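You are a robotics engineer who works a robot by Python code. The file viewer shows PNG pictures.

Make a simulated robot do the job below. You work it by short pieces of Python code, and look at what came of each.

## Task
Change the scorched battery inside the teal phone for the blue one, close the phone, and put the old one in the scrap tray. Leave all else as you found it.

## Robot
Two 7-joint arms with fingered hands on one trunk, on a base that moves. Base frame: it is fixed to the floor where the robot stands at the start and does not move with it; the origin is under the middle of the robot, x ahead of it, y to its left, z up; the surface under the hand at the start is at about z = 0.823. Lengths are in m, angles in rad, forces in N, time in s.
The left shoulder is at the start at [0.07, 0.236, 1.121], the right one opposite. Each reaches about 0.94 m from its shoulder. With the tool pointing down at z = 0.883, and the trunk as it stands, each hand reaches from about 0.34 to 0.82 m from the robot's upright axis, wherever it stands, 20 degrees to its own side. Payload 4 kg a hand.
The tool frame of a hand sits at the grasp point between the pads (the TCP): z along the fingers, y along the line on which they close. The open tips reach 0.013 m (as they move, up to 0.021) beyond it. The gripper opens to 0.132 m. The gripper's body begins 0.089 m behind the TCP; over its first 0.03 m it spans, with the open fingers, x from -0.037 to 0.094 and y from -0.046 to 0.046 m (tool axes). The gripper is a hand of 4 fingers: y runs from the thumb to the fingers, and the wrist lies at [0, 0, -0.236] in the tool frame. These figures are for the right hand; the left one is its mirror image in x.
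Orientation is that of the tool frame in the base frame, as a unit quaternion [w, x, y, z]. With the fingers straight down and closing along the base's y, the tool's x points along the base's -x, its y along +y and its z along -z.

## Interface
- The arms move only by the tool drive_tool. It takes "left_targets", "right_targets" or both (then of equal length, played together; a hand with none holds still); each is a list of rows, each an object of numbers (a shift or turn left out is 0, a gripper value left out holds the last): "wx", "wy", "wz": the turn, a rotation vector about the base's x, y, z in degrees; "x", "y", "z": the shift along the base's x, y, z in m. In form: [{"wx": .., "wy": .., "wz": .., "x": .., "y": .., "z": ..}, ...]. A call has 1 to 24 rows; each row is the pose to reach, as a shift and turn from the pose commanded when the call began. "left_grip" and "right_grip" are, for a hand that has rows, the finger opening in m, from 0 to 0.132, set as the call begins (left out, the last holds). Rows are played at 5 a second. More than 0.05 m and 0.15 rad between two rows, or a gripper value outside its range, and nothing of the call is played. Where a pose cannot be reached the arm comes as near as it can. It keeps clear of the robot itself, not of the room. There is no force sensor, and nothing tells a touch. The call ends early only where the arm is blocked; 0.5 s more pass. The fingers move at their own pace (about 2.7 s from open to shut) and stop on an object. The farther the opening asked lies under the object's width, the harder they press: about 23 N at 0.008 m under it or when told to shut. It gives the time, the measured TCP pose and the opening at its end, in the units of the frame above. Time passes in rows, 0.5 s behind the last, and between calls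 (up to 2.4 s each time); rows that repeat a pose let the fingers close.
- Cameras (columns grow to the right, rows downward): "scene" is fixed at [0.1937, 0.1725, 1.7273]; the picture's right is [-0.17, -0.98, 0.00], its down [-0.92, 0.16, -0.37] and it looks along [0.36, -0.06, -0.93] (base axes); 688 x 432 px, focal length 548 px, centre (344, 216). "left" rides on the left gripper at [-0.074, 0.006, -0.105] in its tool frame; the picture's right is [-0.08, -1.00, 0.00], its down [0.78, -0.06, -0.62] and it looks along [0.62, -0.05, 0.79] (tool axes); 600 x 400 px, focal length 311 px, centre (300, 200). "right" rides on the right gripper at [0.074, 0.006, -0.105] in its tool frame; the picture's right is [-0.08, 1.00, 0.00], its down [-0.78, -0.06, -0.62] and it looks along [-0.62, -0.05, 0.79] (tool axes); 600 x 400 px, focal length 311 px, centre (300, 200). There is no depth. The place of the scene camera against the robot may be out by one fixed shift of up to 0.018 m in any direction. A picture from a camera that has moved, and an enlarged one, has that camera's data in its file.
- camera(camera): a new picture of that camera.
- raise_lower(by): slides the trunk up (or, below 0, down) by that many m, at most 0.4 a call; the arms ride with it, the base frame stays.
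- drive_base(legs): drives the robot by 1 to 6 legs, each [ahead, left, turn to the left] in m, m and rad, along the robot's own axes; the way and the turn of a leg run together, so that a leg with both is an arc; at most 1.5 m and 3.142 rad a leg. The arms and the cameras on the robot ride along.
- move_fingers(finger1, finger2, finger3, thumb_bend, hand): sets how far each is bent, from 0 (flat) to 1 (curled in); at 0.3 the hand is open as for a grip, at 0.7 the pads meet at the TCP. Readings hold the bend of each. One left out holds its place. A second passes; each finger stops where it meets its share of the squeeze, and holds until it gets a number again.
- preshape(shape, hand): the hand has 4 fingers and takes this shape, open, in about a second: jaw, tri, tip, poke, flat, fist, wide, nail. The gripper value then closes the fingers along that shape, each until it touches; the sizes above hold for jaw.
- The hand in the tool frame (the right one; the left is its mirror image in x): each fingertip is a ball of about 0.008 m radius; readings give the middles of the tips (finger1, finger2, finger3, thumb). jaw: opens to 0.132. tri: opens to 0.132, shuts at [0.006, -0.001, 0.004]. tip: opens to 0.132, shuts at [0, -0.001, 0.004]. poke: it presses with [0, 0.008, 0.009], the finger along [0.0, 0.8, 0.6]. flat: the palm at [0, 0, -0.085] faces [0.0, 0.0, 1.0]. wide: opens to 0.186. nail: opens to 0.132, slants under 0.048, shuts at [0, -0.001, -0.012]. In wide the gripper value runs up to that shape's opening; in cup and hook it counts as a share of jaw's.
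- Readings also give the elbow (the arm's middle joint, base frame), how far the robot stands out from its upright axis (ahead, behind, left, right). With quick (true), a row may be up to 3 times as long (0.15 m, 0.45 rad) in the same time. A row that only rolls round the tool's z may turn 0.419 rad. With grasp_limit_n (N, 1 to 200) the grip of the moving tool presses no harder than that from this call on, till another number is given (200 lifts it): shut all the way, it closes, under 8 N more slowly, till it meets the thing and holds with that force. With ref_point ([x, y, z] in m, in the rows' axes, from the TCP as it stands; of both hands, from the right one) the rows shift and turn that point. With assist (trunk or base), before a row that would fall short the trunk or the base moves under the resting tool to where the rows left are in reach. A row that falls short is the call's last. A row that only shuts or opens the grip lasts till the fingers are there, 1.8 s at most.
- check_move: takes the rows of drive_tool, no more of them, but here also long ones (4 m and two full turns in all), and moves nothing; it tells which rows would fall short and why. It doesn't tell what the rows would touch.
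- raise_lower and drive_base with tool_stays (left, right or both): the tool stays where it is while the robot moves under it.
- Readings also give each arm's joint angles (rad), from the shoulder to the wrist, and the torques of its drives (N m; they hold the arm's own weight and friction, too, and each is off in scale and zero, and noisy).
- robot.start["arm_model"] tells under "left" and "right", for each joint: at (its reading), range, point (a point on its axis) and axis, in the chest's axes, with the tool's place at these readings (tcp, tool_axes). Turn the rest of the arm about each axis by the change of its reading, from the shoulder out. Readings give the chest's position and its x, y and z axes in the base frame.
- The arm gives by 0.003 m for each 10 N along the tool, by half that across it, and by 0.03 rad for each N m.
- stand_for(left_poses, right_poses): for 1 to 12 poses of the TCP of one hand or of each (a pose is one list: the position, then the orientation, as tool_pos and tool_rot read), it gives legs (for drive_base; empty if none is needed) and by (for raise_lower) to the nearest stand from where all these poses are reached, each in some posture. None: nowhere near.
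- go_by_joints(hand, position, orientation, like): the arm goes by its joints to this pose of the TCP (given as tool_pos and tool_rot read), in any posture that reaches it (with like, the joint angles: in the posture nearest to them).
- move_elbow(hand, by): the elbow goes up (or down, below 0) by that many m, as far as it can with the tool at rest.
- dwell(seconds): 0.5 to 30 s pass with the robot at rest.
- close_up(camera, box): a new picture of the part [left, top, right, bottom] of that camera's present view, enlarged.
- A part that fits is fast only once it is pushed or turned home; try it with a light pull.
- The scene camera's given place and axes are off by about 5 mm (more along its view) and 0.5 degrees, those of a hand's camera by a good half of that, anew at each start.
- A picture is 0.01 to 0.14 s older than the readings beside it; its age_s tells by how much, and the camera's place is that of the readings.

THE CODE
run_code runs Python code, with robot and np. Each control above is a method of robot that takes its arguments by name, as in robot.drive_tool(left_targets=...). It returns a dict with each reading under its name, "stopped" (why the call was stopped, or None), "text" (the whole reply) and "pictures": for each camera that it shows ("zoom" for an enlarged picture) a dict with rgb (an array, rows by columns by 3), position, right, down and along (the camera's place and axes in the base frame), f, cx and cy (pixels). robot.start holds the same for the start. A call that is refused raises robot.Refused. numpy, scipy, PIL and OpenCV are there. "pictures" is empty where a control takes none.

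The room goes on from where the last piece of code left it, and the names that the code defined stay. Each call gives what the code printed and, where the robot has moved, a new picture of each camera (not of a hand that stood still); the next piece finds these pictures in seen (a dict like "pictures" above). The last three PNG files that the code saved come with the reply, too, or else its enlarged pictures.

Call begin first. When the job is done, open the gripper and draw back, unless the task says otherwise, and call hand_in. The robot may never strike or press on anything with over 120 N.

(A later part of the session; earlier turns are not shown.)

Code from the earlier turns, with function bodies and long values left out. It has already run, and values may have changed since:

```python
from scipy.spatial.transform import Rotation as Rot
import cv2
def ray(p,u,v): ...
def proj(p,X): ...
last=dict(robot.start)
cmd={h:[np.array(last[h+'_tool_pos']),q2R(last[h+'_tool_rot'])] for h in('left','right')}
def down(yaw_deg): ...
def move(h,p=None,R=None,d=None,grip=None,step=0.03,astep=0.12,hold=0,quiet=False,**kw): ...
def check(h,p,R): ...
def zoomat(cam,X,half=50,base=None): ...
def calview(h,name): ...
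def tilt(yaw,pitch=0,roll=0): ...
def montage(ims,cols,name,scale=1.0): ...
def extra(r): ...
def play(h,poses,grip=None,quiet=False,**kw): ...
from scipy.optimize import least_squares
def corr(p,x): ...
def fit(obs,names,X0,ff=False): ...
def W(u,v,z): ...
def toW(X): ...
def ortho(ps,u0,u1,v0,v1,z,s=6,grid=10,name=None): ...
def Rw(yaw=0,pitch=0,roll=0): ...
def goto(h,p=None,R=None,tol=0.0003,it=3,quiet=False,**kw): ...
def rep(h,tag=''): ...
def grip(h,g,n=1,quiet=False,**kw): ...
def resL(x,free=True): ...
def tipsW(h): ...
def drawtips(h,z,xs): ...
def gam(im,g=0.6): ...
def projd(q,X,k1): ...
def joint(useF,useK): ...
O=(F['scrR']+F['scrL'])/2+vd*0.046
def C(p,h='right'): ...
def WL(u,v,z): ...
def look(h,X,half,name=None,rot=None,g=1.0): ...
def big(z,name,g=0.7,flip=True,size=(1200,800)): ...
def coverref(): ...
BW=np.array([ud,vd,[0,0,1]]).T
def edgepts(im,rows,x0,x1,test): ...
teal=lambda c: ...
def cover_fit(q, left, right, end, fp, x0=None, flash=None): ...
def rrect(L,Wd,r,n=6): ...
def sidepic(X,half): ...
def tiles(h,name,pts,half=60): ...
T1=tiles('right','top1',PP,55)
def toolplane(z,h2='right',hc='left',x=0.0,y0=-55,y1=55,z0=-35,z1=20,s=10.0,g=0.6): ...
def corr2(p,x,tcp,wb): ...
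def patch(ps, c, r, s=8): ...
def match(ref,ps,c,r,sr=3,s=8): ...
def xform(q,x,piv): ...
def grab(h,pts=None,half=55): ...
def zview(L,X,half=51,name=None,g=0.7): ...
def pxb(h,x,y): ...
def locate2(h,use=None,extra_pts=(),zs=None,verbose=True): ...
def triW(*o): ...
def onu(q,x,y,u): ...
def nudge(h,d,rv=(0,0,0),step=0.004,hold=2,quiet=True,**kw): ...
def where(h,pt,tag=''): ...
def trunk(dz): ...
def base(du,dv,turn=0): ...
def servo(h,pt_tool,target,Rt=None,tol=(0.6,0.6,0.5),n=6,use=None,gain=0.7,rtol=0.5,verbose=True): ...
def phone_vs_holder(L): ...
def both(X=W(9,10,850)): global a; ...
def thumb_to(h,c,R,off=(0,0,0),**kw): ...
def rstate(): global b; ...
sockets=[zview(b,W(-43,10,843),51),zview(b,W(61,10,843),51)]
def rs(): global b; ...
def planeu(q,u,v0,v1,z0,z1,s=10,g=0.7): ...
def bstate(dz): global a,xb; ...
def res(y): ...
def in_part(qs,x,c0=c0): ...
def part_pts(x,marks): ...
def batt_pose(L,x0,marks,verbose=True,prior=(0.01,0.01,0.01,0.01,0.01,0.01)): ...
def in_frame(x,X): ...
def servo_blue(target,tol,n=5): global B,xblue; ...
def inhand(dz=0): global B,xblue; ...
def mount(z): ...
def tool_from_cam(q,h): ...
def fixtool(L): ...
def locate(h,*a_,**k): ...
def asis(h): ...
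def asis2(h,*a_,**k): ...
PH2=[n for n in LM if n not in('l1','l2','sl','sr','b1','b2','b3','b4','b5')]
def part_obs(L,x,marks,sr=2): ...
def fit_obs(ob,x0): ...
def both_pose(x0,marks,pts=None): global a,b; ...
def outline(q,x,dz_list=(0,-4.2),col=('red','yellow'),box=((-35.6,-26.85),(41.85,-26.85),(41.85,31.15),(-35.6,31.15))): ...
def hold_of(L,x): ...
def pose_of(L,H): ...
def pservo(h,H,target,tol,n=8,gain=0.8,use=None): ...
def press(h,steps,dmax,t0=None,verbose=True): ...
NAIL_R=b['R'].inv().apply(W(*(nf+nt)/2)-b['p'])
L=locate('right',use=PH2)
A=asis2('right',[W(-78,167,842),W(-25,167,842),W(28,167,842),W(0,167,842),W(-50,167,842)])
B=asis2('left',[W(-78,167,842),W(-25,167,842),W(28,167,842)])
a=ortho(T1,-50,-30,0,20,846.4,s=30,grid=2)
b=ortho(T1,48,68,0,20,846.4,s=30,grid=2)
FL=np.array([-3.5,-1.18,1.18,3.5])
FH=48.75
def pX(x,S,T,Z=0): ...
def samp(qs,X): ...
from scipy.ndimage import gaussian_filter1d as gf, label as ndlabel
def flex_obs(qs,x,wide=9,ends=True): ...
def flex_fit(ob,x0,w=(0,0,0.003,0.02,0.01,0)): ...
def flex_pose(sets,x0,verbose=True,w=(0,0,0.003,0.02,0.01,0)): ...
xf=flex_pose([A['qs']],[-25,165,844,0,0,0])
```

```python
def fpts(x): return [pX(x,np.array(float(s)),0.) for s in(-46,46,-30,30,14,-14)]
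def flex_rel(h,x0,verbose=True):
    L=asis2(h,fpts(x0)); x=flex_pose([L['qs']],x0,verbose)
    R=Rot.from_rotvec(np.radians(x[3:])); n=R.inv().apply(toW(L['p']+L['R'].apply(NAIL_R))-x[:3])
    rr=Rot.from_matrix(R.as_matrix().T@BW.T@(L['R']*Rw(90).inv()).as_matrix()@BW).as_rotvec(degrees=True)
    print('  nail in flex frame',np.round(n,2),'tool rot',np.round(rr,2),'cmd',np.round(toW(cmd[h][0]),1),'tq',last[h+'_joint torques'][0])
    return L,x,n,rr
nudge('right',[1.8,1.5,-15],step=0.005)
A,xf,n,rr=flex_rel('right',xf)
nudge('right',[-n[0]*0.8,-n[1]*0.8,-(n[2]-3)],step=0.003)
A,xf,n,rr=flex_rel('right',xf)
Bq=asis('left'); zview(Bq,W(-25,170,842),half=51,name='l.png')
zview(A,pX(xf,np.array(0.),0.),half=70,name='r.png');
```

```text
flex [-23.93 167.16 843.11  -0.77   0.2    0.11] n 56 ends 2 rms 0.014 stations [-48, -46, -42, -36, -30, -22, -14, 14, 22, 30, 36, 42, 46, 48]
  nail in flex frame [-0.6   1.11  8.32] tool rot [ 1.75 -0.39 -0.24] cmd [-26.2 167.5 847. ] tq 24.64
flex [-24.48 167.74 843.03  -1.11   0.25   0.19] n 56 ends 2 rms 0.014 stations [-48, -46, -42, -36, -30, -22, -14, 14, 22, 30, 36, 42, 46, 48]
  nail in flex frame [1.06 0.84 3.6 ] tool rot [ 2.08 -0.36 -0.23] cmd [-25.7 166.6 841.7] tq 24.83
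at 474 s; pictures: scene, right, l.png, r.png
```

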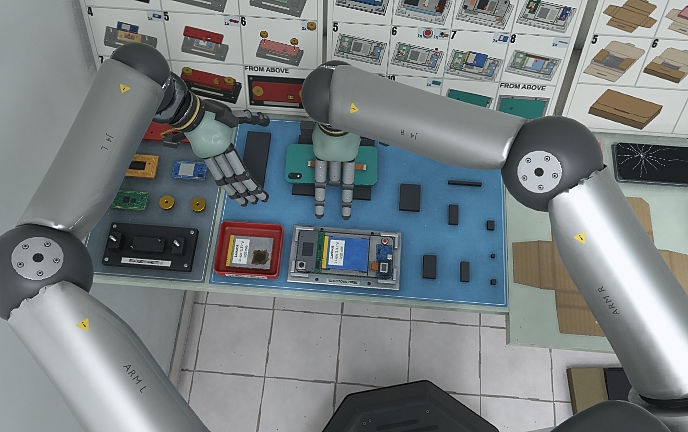

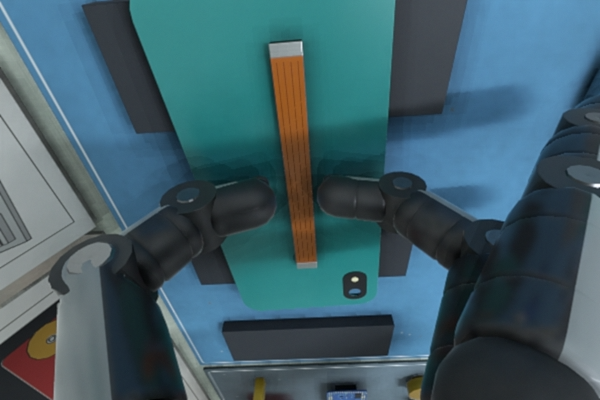

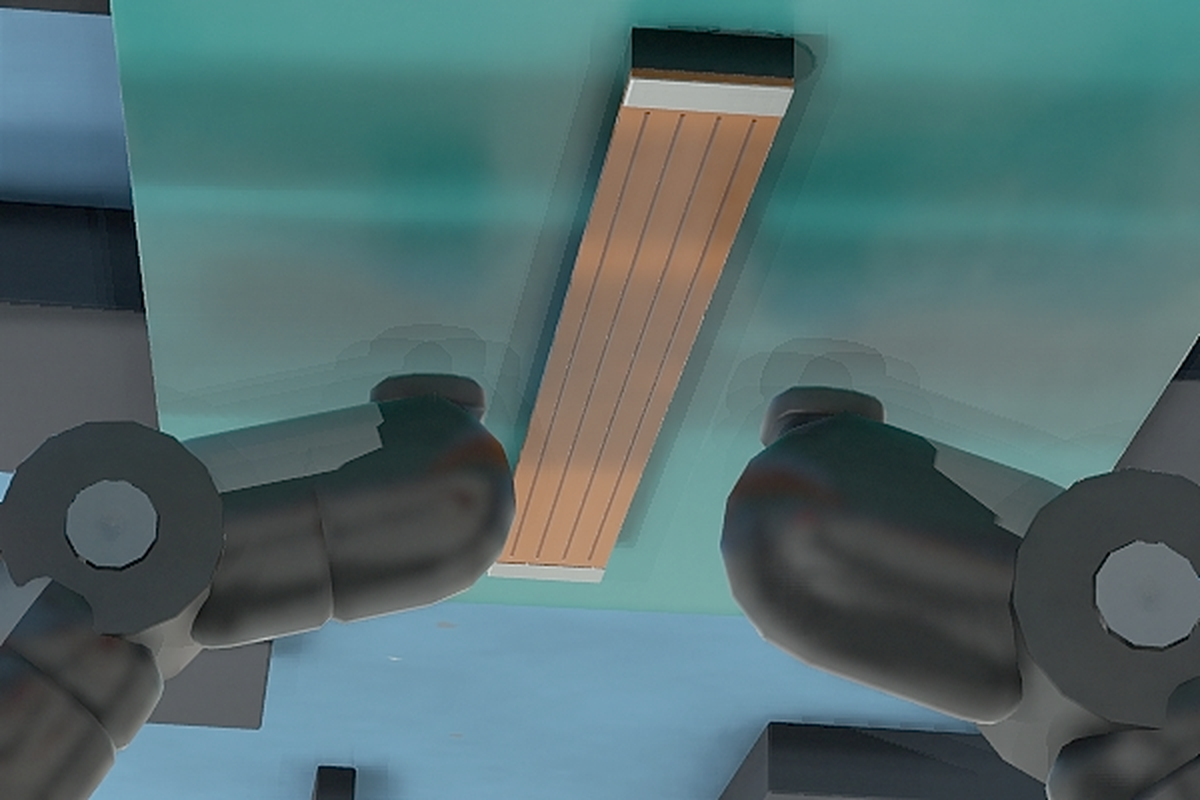

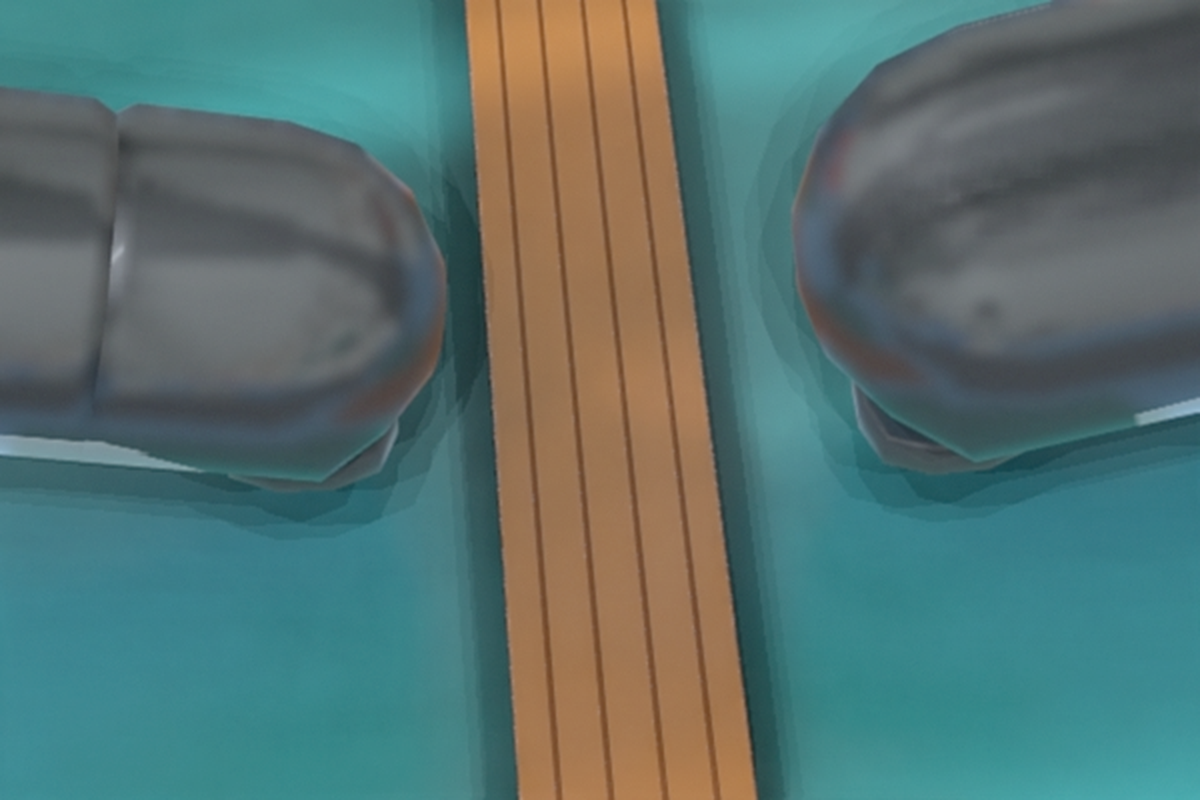

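```python
nudge('right',[-0.9,-0.7,-3.0],step=0.002)
A,xf,n,rr=flex_rel('right',xf)
if abs(n[2]-0.1)>0.35 or abs(n[1])>0.6:
    nudge('right',[-n[0]*0.6,-n[1]*0.8,-(n[2]-0.1)],step=0.002)
    A,xf,n,rr=flex_rel('right',xf)
Bq=asis('left'); zview(Bq,W(-25,170,842),half=51,name='l.png')
print(last['right_fingertips'])
```

```text
flex [-25.78 166.92 843.7   -1.29   0.14   0.16] n 56 ends 2 rms 0.014 stations [-48, -46, -42, -36, -30, -22, -14, 14, 22, 30, 36, 42, 46, 48]
  nail in flex frame [-0.49  0.76  0.27] tool rot [ 2.21 -0.31 -0.24] cmd [-26.6 165.9 838.7] tq 24.14
flex [-25.44 167.43 844.66  -1.3    0.2    0.17] n 56 ends 2 rms 0.014 stations [-48, -46, -42, -36, -30, -22, -14, 14, 22, 30, 36, 42, 46, 48]
  nail in flex frame [-0.04 -0.17  0.12] tool rot [ 2.34 -0.27 -0.23] cmd [-26.3 165.3 838.5] tq 24.83
[[0.0228, 0.0991, -0.0088], [-0.0001, 0.0144, -0.011], [-0.0226, 0.1003, -0.0103], [0.0005, -0.0184, -0.0117]]
at 476 s; pictures: scene, right, l.png
```

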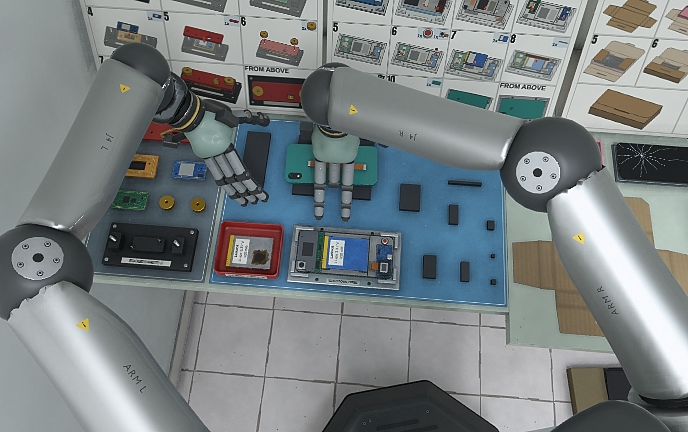

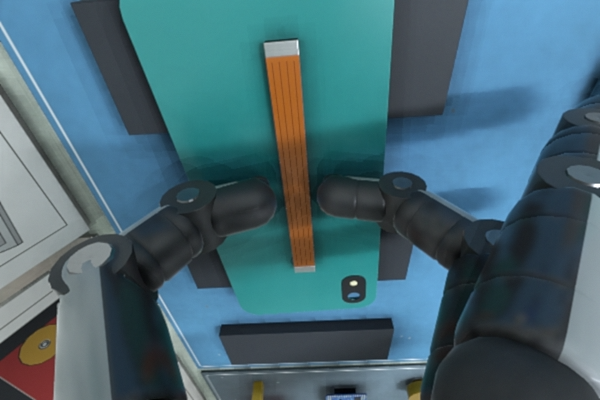

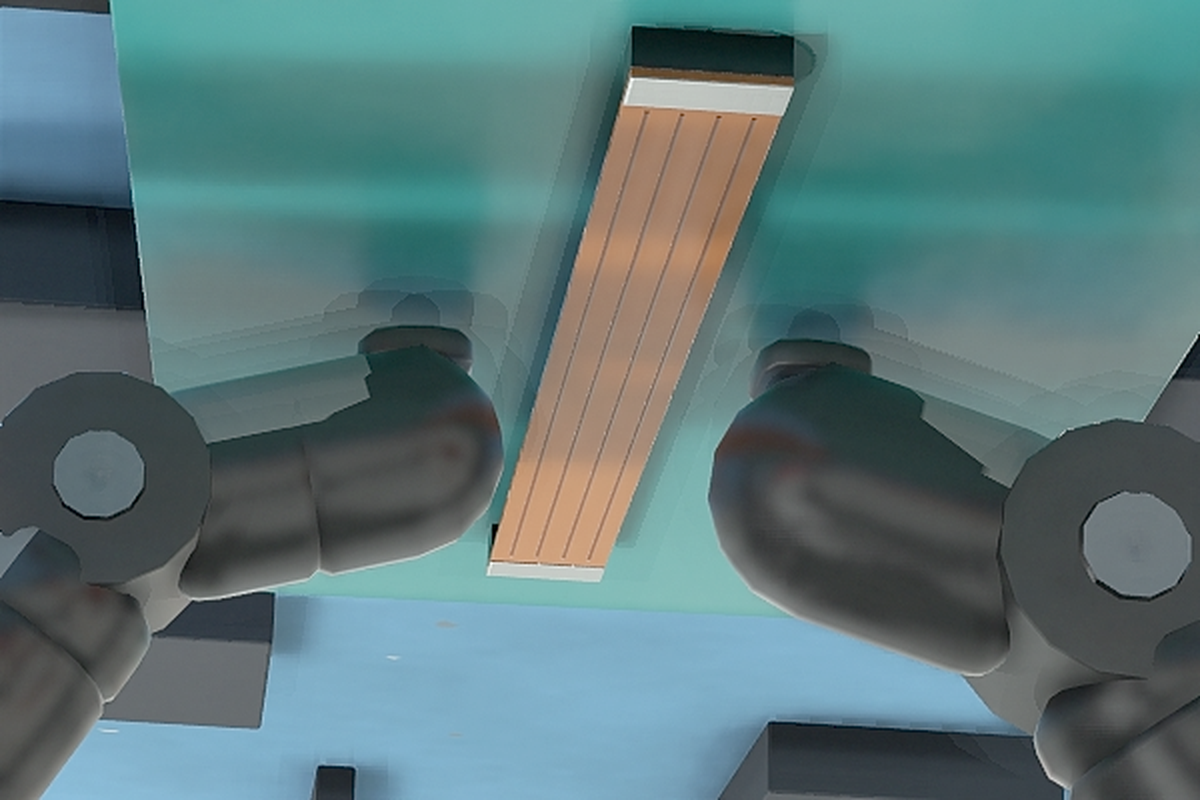

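```python
grip('right',0.0,8,grasp_limit_n=5)
A,xf,n,rr=flex_rel('right',xf)
Bq=asis('left'); zview(Bq,W(-25,170,842),half=51,name='l.png')
```

```text
right ask 0.0 gap 0.0 bend [0.21, 0.76, 0.22, 0.89] tips [[0.0232, 0.0841, 0.0002], [0.0001, 0.005, -0.013], [-0.0231, 0.0821, 0.0011], [-0.0001, -0.0091, -0.0129]]
flex [-25.32 170.75 844.63  -1.25   0.2   -0.92] n 52 ends 2 rms 0.014 stations [-48, -46, -42, -36, -30, -22, 14, 22, 30, 36, 42, 46, 48]
  nail in flex frame [-0.11 -3.37  0.18] tool rot [ 2.29 -0.26  0.86] cmd [-26.3 165.3 838.5] tq 24.65
at 478 s; pictures: scene, right, l.png
```

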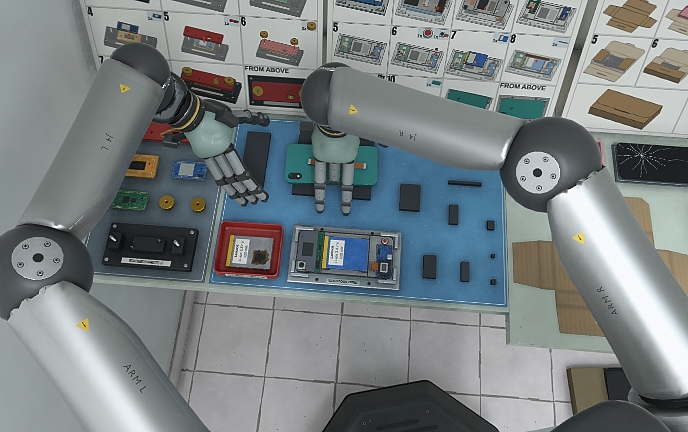

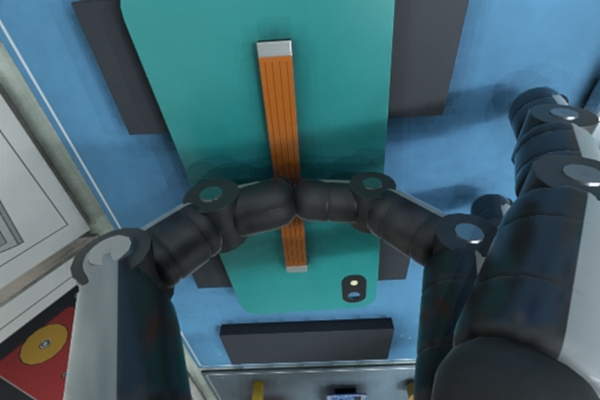

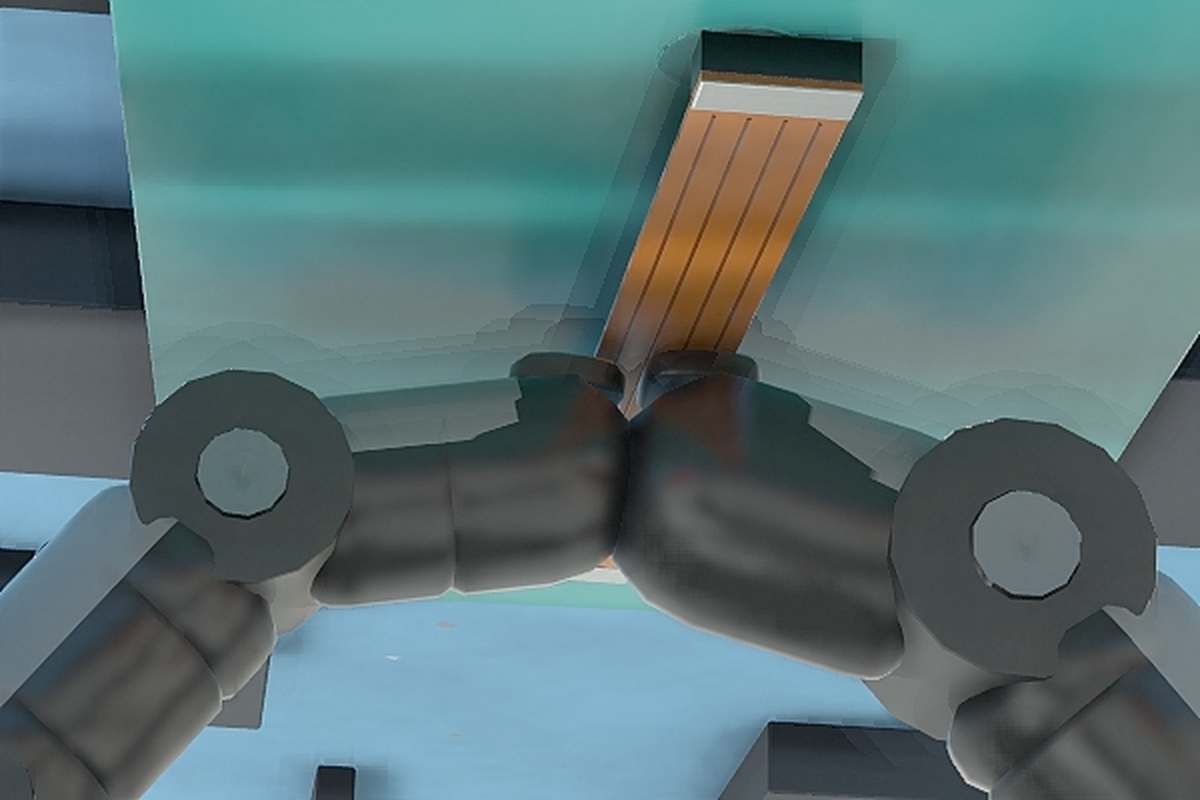

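```python
nudge('right',[0,0,5],step=0.003)
grip('right',0.015,5)
A,xf,n,rr=flex_rel('right',xf)
nudge('right',[-n[0]*0.8,-n[1],0],rv=(0,0,-rr[2]*0.9),step=0.002)
A,xf,n,rr=flex_rel('right',xf)
nudge('right',[0,-n[1]*0.7,-(n[2]+0.8)],step=0.002)
A,xf,n,rr=flex_rel('right',xf)
Bq=asis('left'); zview(Bq,W(-25,172,842),half=51,name='l.png');
```

```text
right ask 0.015 gap 0.0139 bend [0.02, 0.71, 0.0, 0.55] tips [[0.0236, 0.1006, -0.0102], [-0.0005, 0.0151, -0.01], [-0.023, 0.1031, -0.0121], [-0.0005, -0.0171, -0.0128]]
flex [-24.28 170.07 843.53  -1.19   0.12  -0.98] n 56 ends 2 rms 0.014 stations [-48, -46, -42, -36, -30, -22, -14, 14, 22, 30, 36, 42, 46, 48]
  nail in flex frame [-0.42 -2.77  5.35] tool rot [ 2.14 -0.27  0.88] cmd [-26.3 165.3 843.5] tq 24.56
flex [-24.53 169.96 843.33  -1.26   0.16  -0.95] n 56 ends 2 rms 0.014 stations [-48, -46, -42, -36, -30, -22, -14, 14, 22, 30, 36, 42, 46, 48]
  nail in flex frame [ 0.59 -0.96  4.66] tool rot [ 2.1  -0.4   0.05] cmd [-26.  168.1 843.5] tq 24.44
flex [-24.61 170.17 843.85  -1.32   0.16  -0.94] n 56 ends 2 rms 0.014 stations [-48, -46, -42, -36, -30, -22, -14, 14, 22, 30, 36, 42, 46, 48]
  nail in flex frame [-0.18 -0.73 -1.7 ] tool rot [ 2.13 -0.44  0.07] cmd [-26.  168.7 838. ] tq 24.89
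at 483 s; pictures: scene, right, l.png
```

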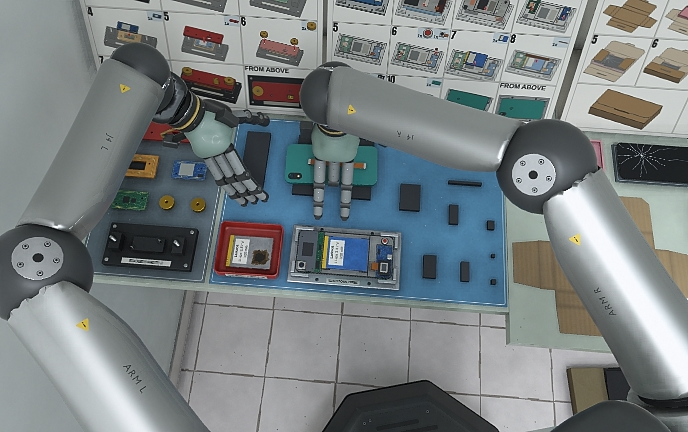

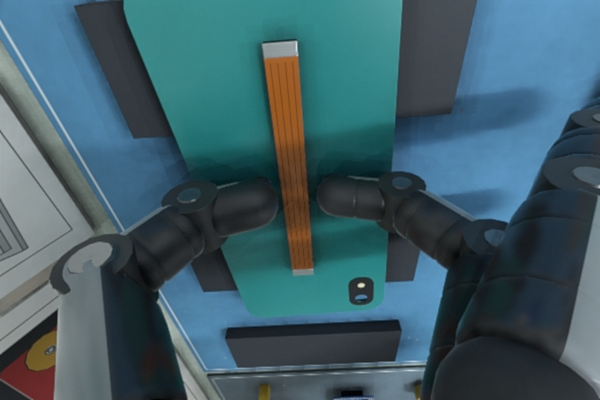

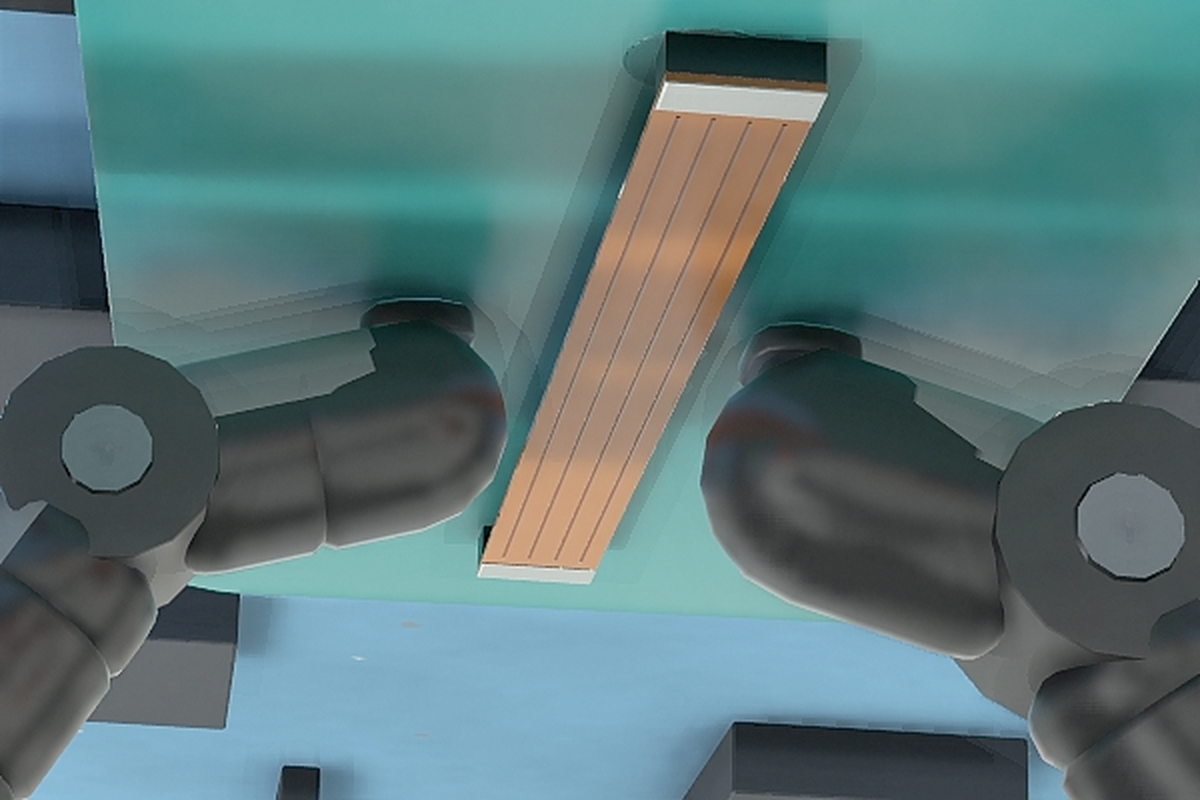

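```python
nudge('right',[0,0.5,0.4],step=0.002)
A,xf,n,rr=flex_rel('right',xf)
grip('right',0.0,8,grasp_limit_n=5)
A,xf,n,rr=flex_rel('right',xf)
Bq=asis('left'); zview(Bq,W(-25,172,842),half=51,name='l.png');
```

```text
flex [-25.18 170.41 844.77  -1.45   0.16  -0.85] n 56 ends 2 rms 0.014 stations [-48, -46, -42, -36, -30, -22, -14, 14, 22, 30, 36, 42, 46, 48]
  nail in flex frame [ 0.14  0.68 -0.36] tool rot [ 2.36 -0.42  0.06] cmd [-26.  169.2 838.4] tq 24.75
right ask 0.0 gap 0.0 bend [0.21, 0.75, 0.22, 0.88] tips [[0.0224, 0.0833, 0.0011], [0.0002, 0.0064, -0.0096], [-0.0229, 0.0821, 0.0012], [0.0003, -0.0117, -0.0115]]
flex [-25.09 172.53 844.77  -1.35   0.09  -0.84] n 52 ends 2 rms 0.014 stations [-48, -46, -42, -36, -30, -22, 14, 22, 30, 36, 42, 46, 48]
  nail in flex frame [ 0.05 -1.65 -0.23] tool rot [ 2.28 -0.37  0.04] cmd [-26.  169.2 838.4] tq 24.46
at 487 s; pictures: scene, right, l.png
```

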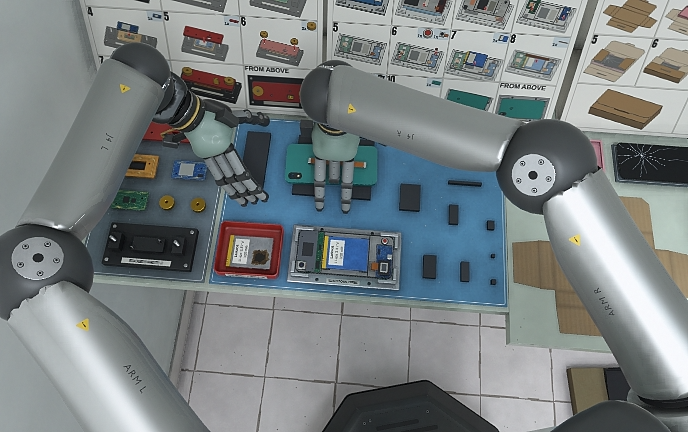

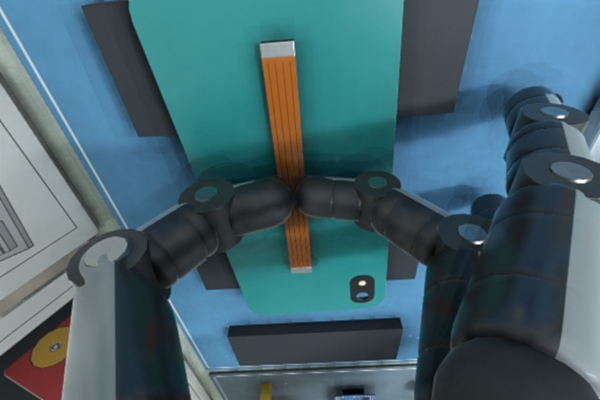

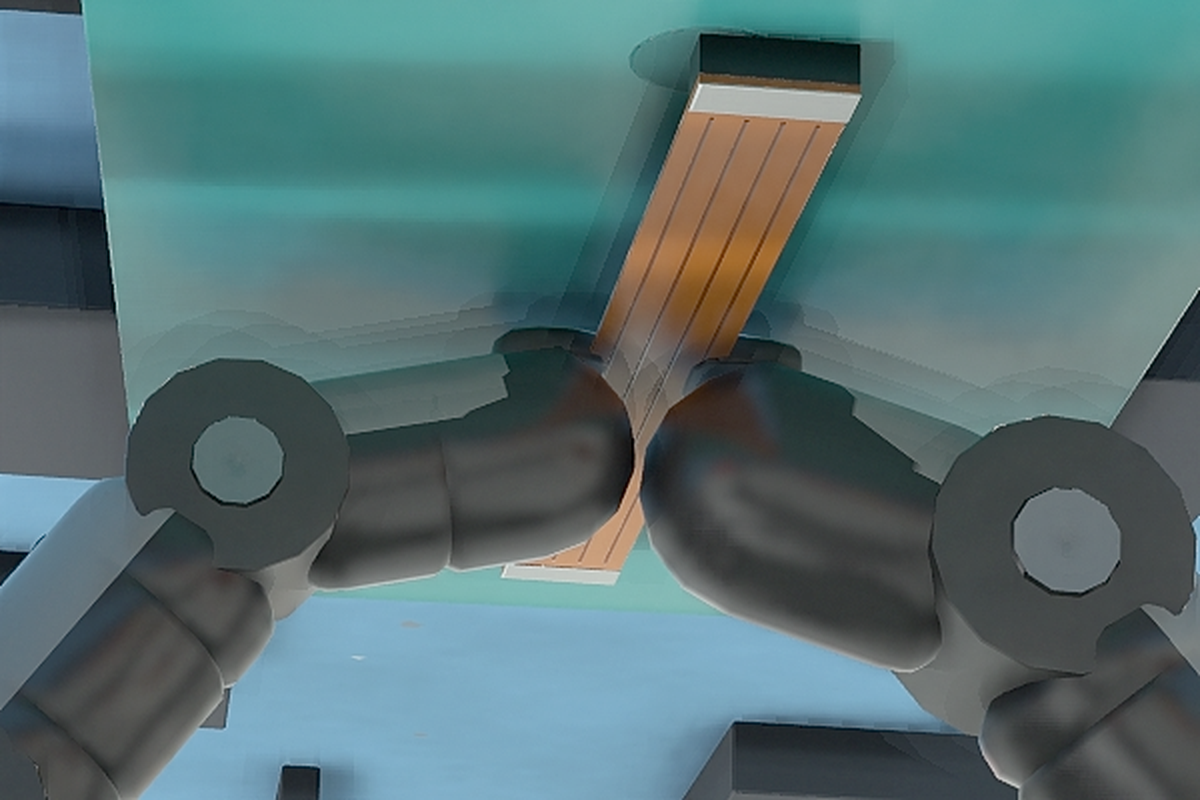

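```python
nudge('right',[0,0,4],step=0.002)
A,xf,n,rr=flex_rel('right',xf+[0,0,4,0,0,0])
print(last['right_finger_gap'],last['right_fingertips'])
Bq=asis('left'); q=zview(Bq,W(-25,177,844),half=30,name='l.png');
zview(A,pX(xf,np.array(0.),0.),half=50,name='r.png');
```

```text
flex [-24.35 171.75 848.76  -1.37   0.19  -0.84] n 52 ends 2 rms 0.014 stations [-48, -46, -42, -36, -30, -22, 14, 22, 30, 36, 42, 46, 48]
  nail in flex frame [ 0.04 -1.66 -0.2 ] tool rot [ 2.19 -0.44  0.03] cmd [-26.  169.2 842.4] tq 24.75
0.0 [[0.0232, 0.0818, 0.0002], [0.0002, 0.0064, -0.0096], [-0.0229, 0.0821, 0.0012], [0.0003, -0.0117, -0.0115]]
at 488 s; pictures: scene, right, l.png, r.png
```

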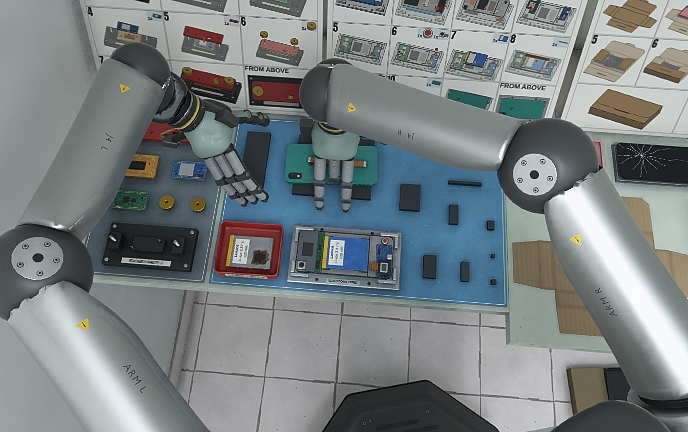

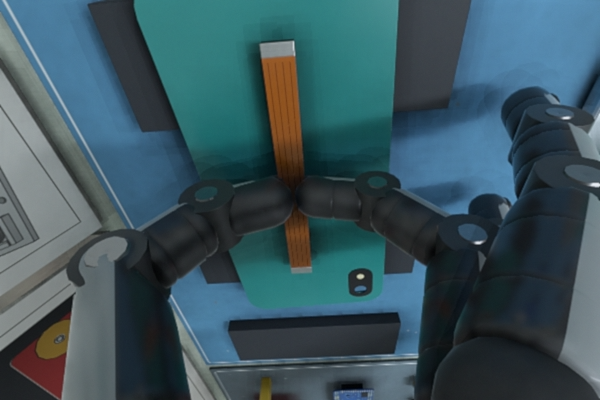

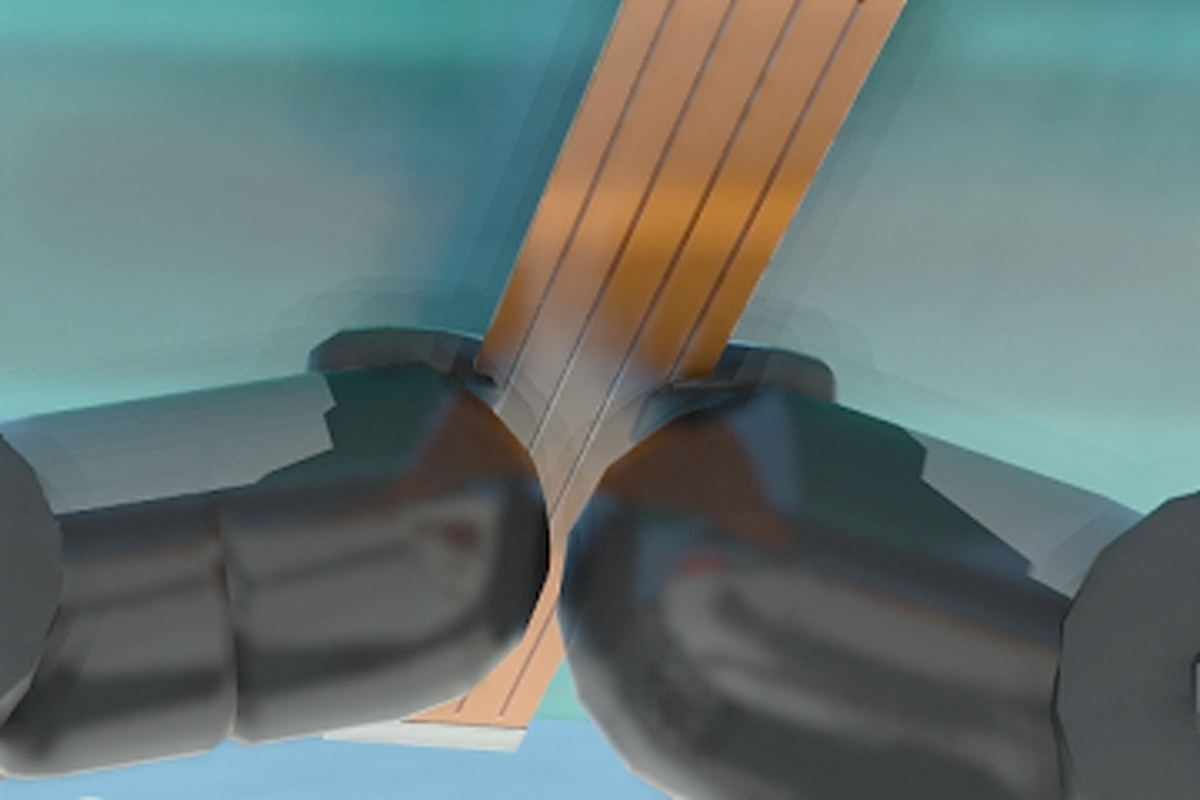

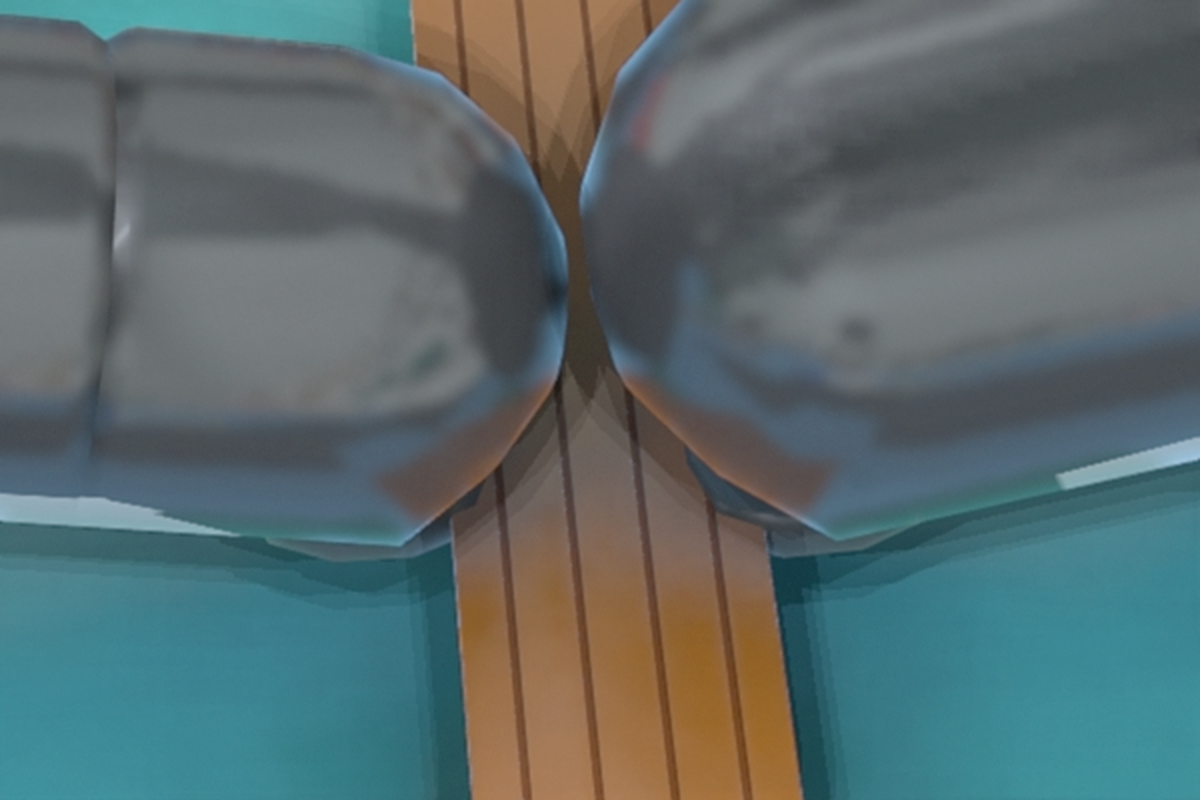

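```python
nudge('right',[0,0,36],step=0.008)
move('right',W(9,10,878.4),cmd['right'][1],step=0.02,quiet=True,hold=2)
move('left',WL(-165,150,920),Rw(90,33),quiet=True)
move('left',WL(-110,8,920),Rw(90,33),quiet=True)
move('left',WL(-100,8,895),Rw(90,33),quiet=True,hold=2)
def flex_both(x0,left=True,verbose=True):
    global A,B
    A=locate('right',use=PH2,extra_pts=fpts(x0),verbose=verbose); xr=flex_pose([A['qs']],x0,verbose)
    if not left: return xr
    B=locate('left',use=PH2,extra_pts=fpts(xr),verbose=verbose); xl=flex_pose([B['qs']],xr,verbose)
    return flex_pose([A['qs'],B['qs']],xr,True)
xf=flex_both(np.array([10,12,884.5,-1,0,-0.85]))
print('nail',toW(A['p']+A['R'].apply(NAIL_R)))
```

```text
right n 11 good 10 TCP(P) [ 12.44   9.68 877.04] minus reading [ 2.41  1.27 -0.56] rot [ 0.86 -0.18 -0.16]
flex [ 10.86  12.81 881.15  -1.28   0.39  -0.93] n 52 ends 2 rms 0.014 stations [-48, -46, -42, -36, -30, -22, 14, 22, 30, 36, 42, 46, 48]
left n 12 good 12 TCP(P) [-104.98    7.64  891.9 ] minus reading [-5.1  -0.28 -2.8 ] rot [ 1.14 -0.78 -0.41]
flex [ 10.14  12.96 882.42  -1.    -0.42  -1.03] n 28 ends 1 rms 0.019 stations [-48, -46, -42, -36, -30, -22, -14]
flex [ 11.19  12.81 882.04   0.    -0.41  -1.16] n 84 ends 4 rms 0.127 stations [-48, -46, -42, -36, -30, -22, -14, 14, 22, 30, 36, 42, 46, 48]
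nail [ 10.9076  11.1034 881.0614]
at 495 s; pictures: scene, right, left, 3302_zoom.png, 3303_zoom.png, 3304_zoom.png
```

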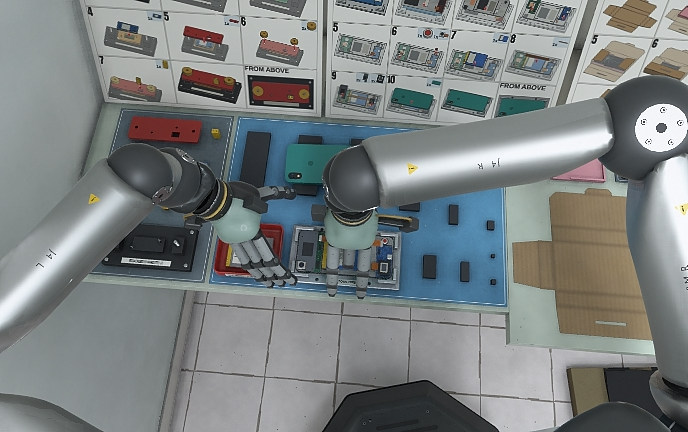

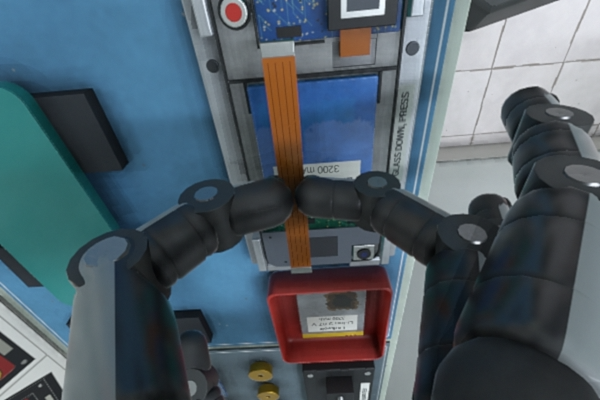

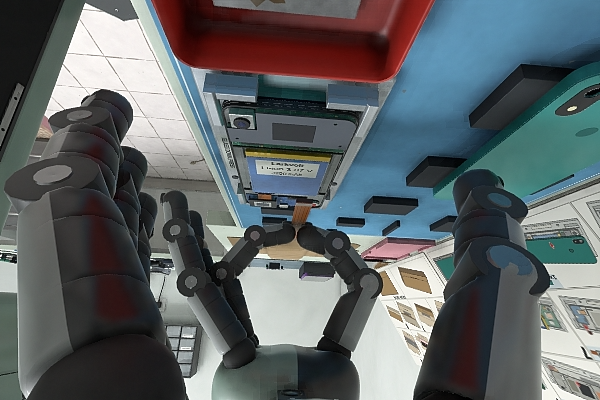

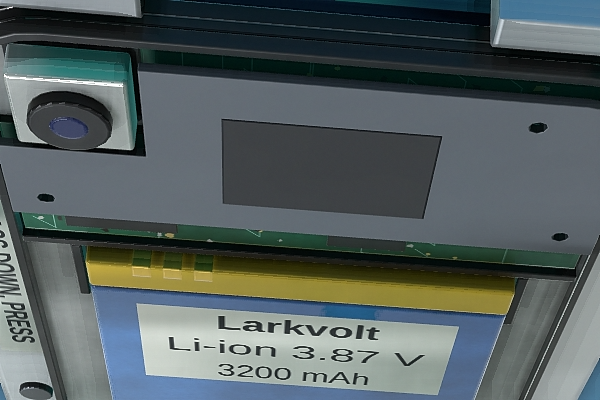

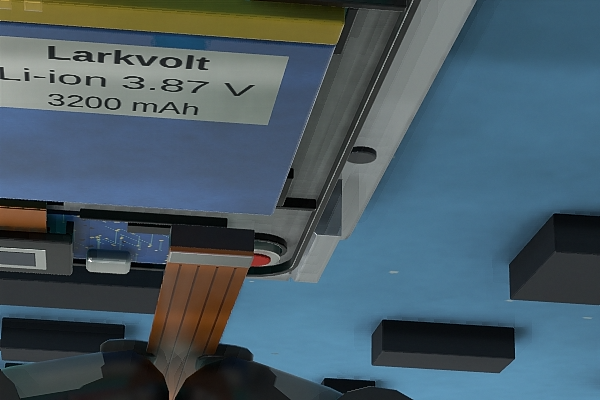

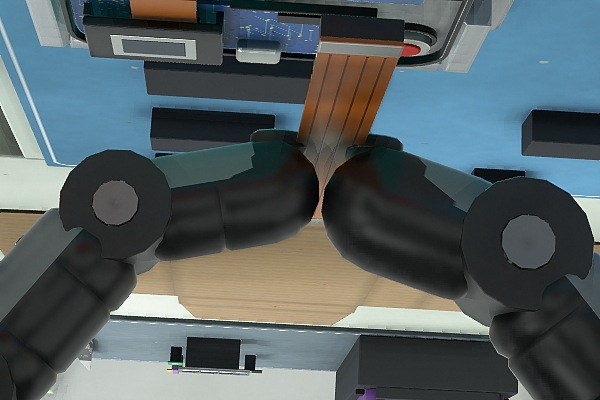

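```python
a=ortho(L['qs'],-53,-33,0,20,842.8,s=30,grid=2); b=ortho(L['qs'],51,71,0,20,842.8,s=30,grid=2)
montage([gam(a,0.6),gam(b,0.6)],2,'o.png')
nudge('right',[-1.9,-2.4,-22],rv=(0,0,0.65),step=0.005)
xf=flex_both(xf+[-1.9,-2.4,-22,0,0,0.65])
e=np.array([9.05,10.35,851.5])-xf[:3]
nudge('right',e*[0.8,0.8,1],rv=(0,0,(-0.33-xf[5])*0.8),step=0.003)
xf=flex_both(np.r_[xf[:3]+e,xf[3:]])
zview(B,pX(xf,np.array(-30.),0.),half=51,name='l.png');
```

```text
right n 16 good 15 TCP(P) [ 10.18   9.86 855.2 ] minus reading [ 2.75  1.4  -1.4 ] rot [ 0.71 -0.48 -0.18]
flex [  9.51  12.09 858.56  -0.5    0.06  -0.43] n 52 ends 2 rms 0.014 stations [-48, -46, -42, -36, -30, -22, 14, 22, 30, 36, 42, 46, 48]
left n 8 good 8 TCP(P) [-105.42    7.79  892.09] minus reading [-5.35 -0.49 -2.71] rot [ 1.12 -1.13 -0.37]
flex [  9.39  12.25 859.11  -0.34  -0.1   -0.32] n 32 ends 2 rms 0.015 stations [-48, -46, -42, -36, -30, -22, -14, 48]
flex [  9.73  12.09 858.91  -0.6   -0.07  -0.5 ] n 84 ends 4 rms 0.066 stations [-48, -46, -42, -36, -30, -22, -14, 14, 22, 30, 36, 42, 46, 48]
right n 19 good 17 TCP(P) [ 10.     6.81 847.73] minus reading [ 2.77  0.78 -1.57] rot [ 0.75 -0.52 -0.16]
flex [  8.8   11.08 851.6   -0.97   0.08  -0.44] n 52 ends 2 rms 0.014 stations [-48, -46, -42, -36, -30, -22, 14, 22, 30, 36, 42, 46, 48]
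left n 8 good 8 TCP(P) [-105.35    7.38  892.48] minus reading [-5.28 -0.91 -2.32] rot [ 1.3  -0.83 -0.07]
flex [  8.42  11.47 852.16  -0.95  -0.07  -0.08] n 36 ends 2 rms 0.015 stations [-48, -46, -42, -36, -30, -22, -14, 46, 48]
flex [  9.02  11.1  852.17  -0.62  -0.4   -0.55] n 84 ends 3 rms 0.187 stations [-48, -46, -42, -36, -30, -22, -14, 14, 22, 30, 36, 42, 46, 48]
at 497 s; pictures: scene, right, o.png, l.png
```

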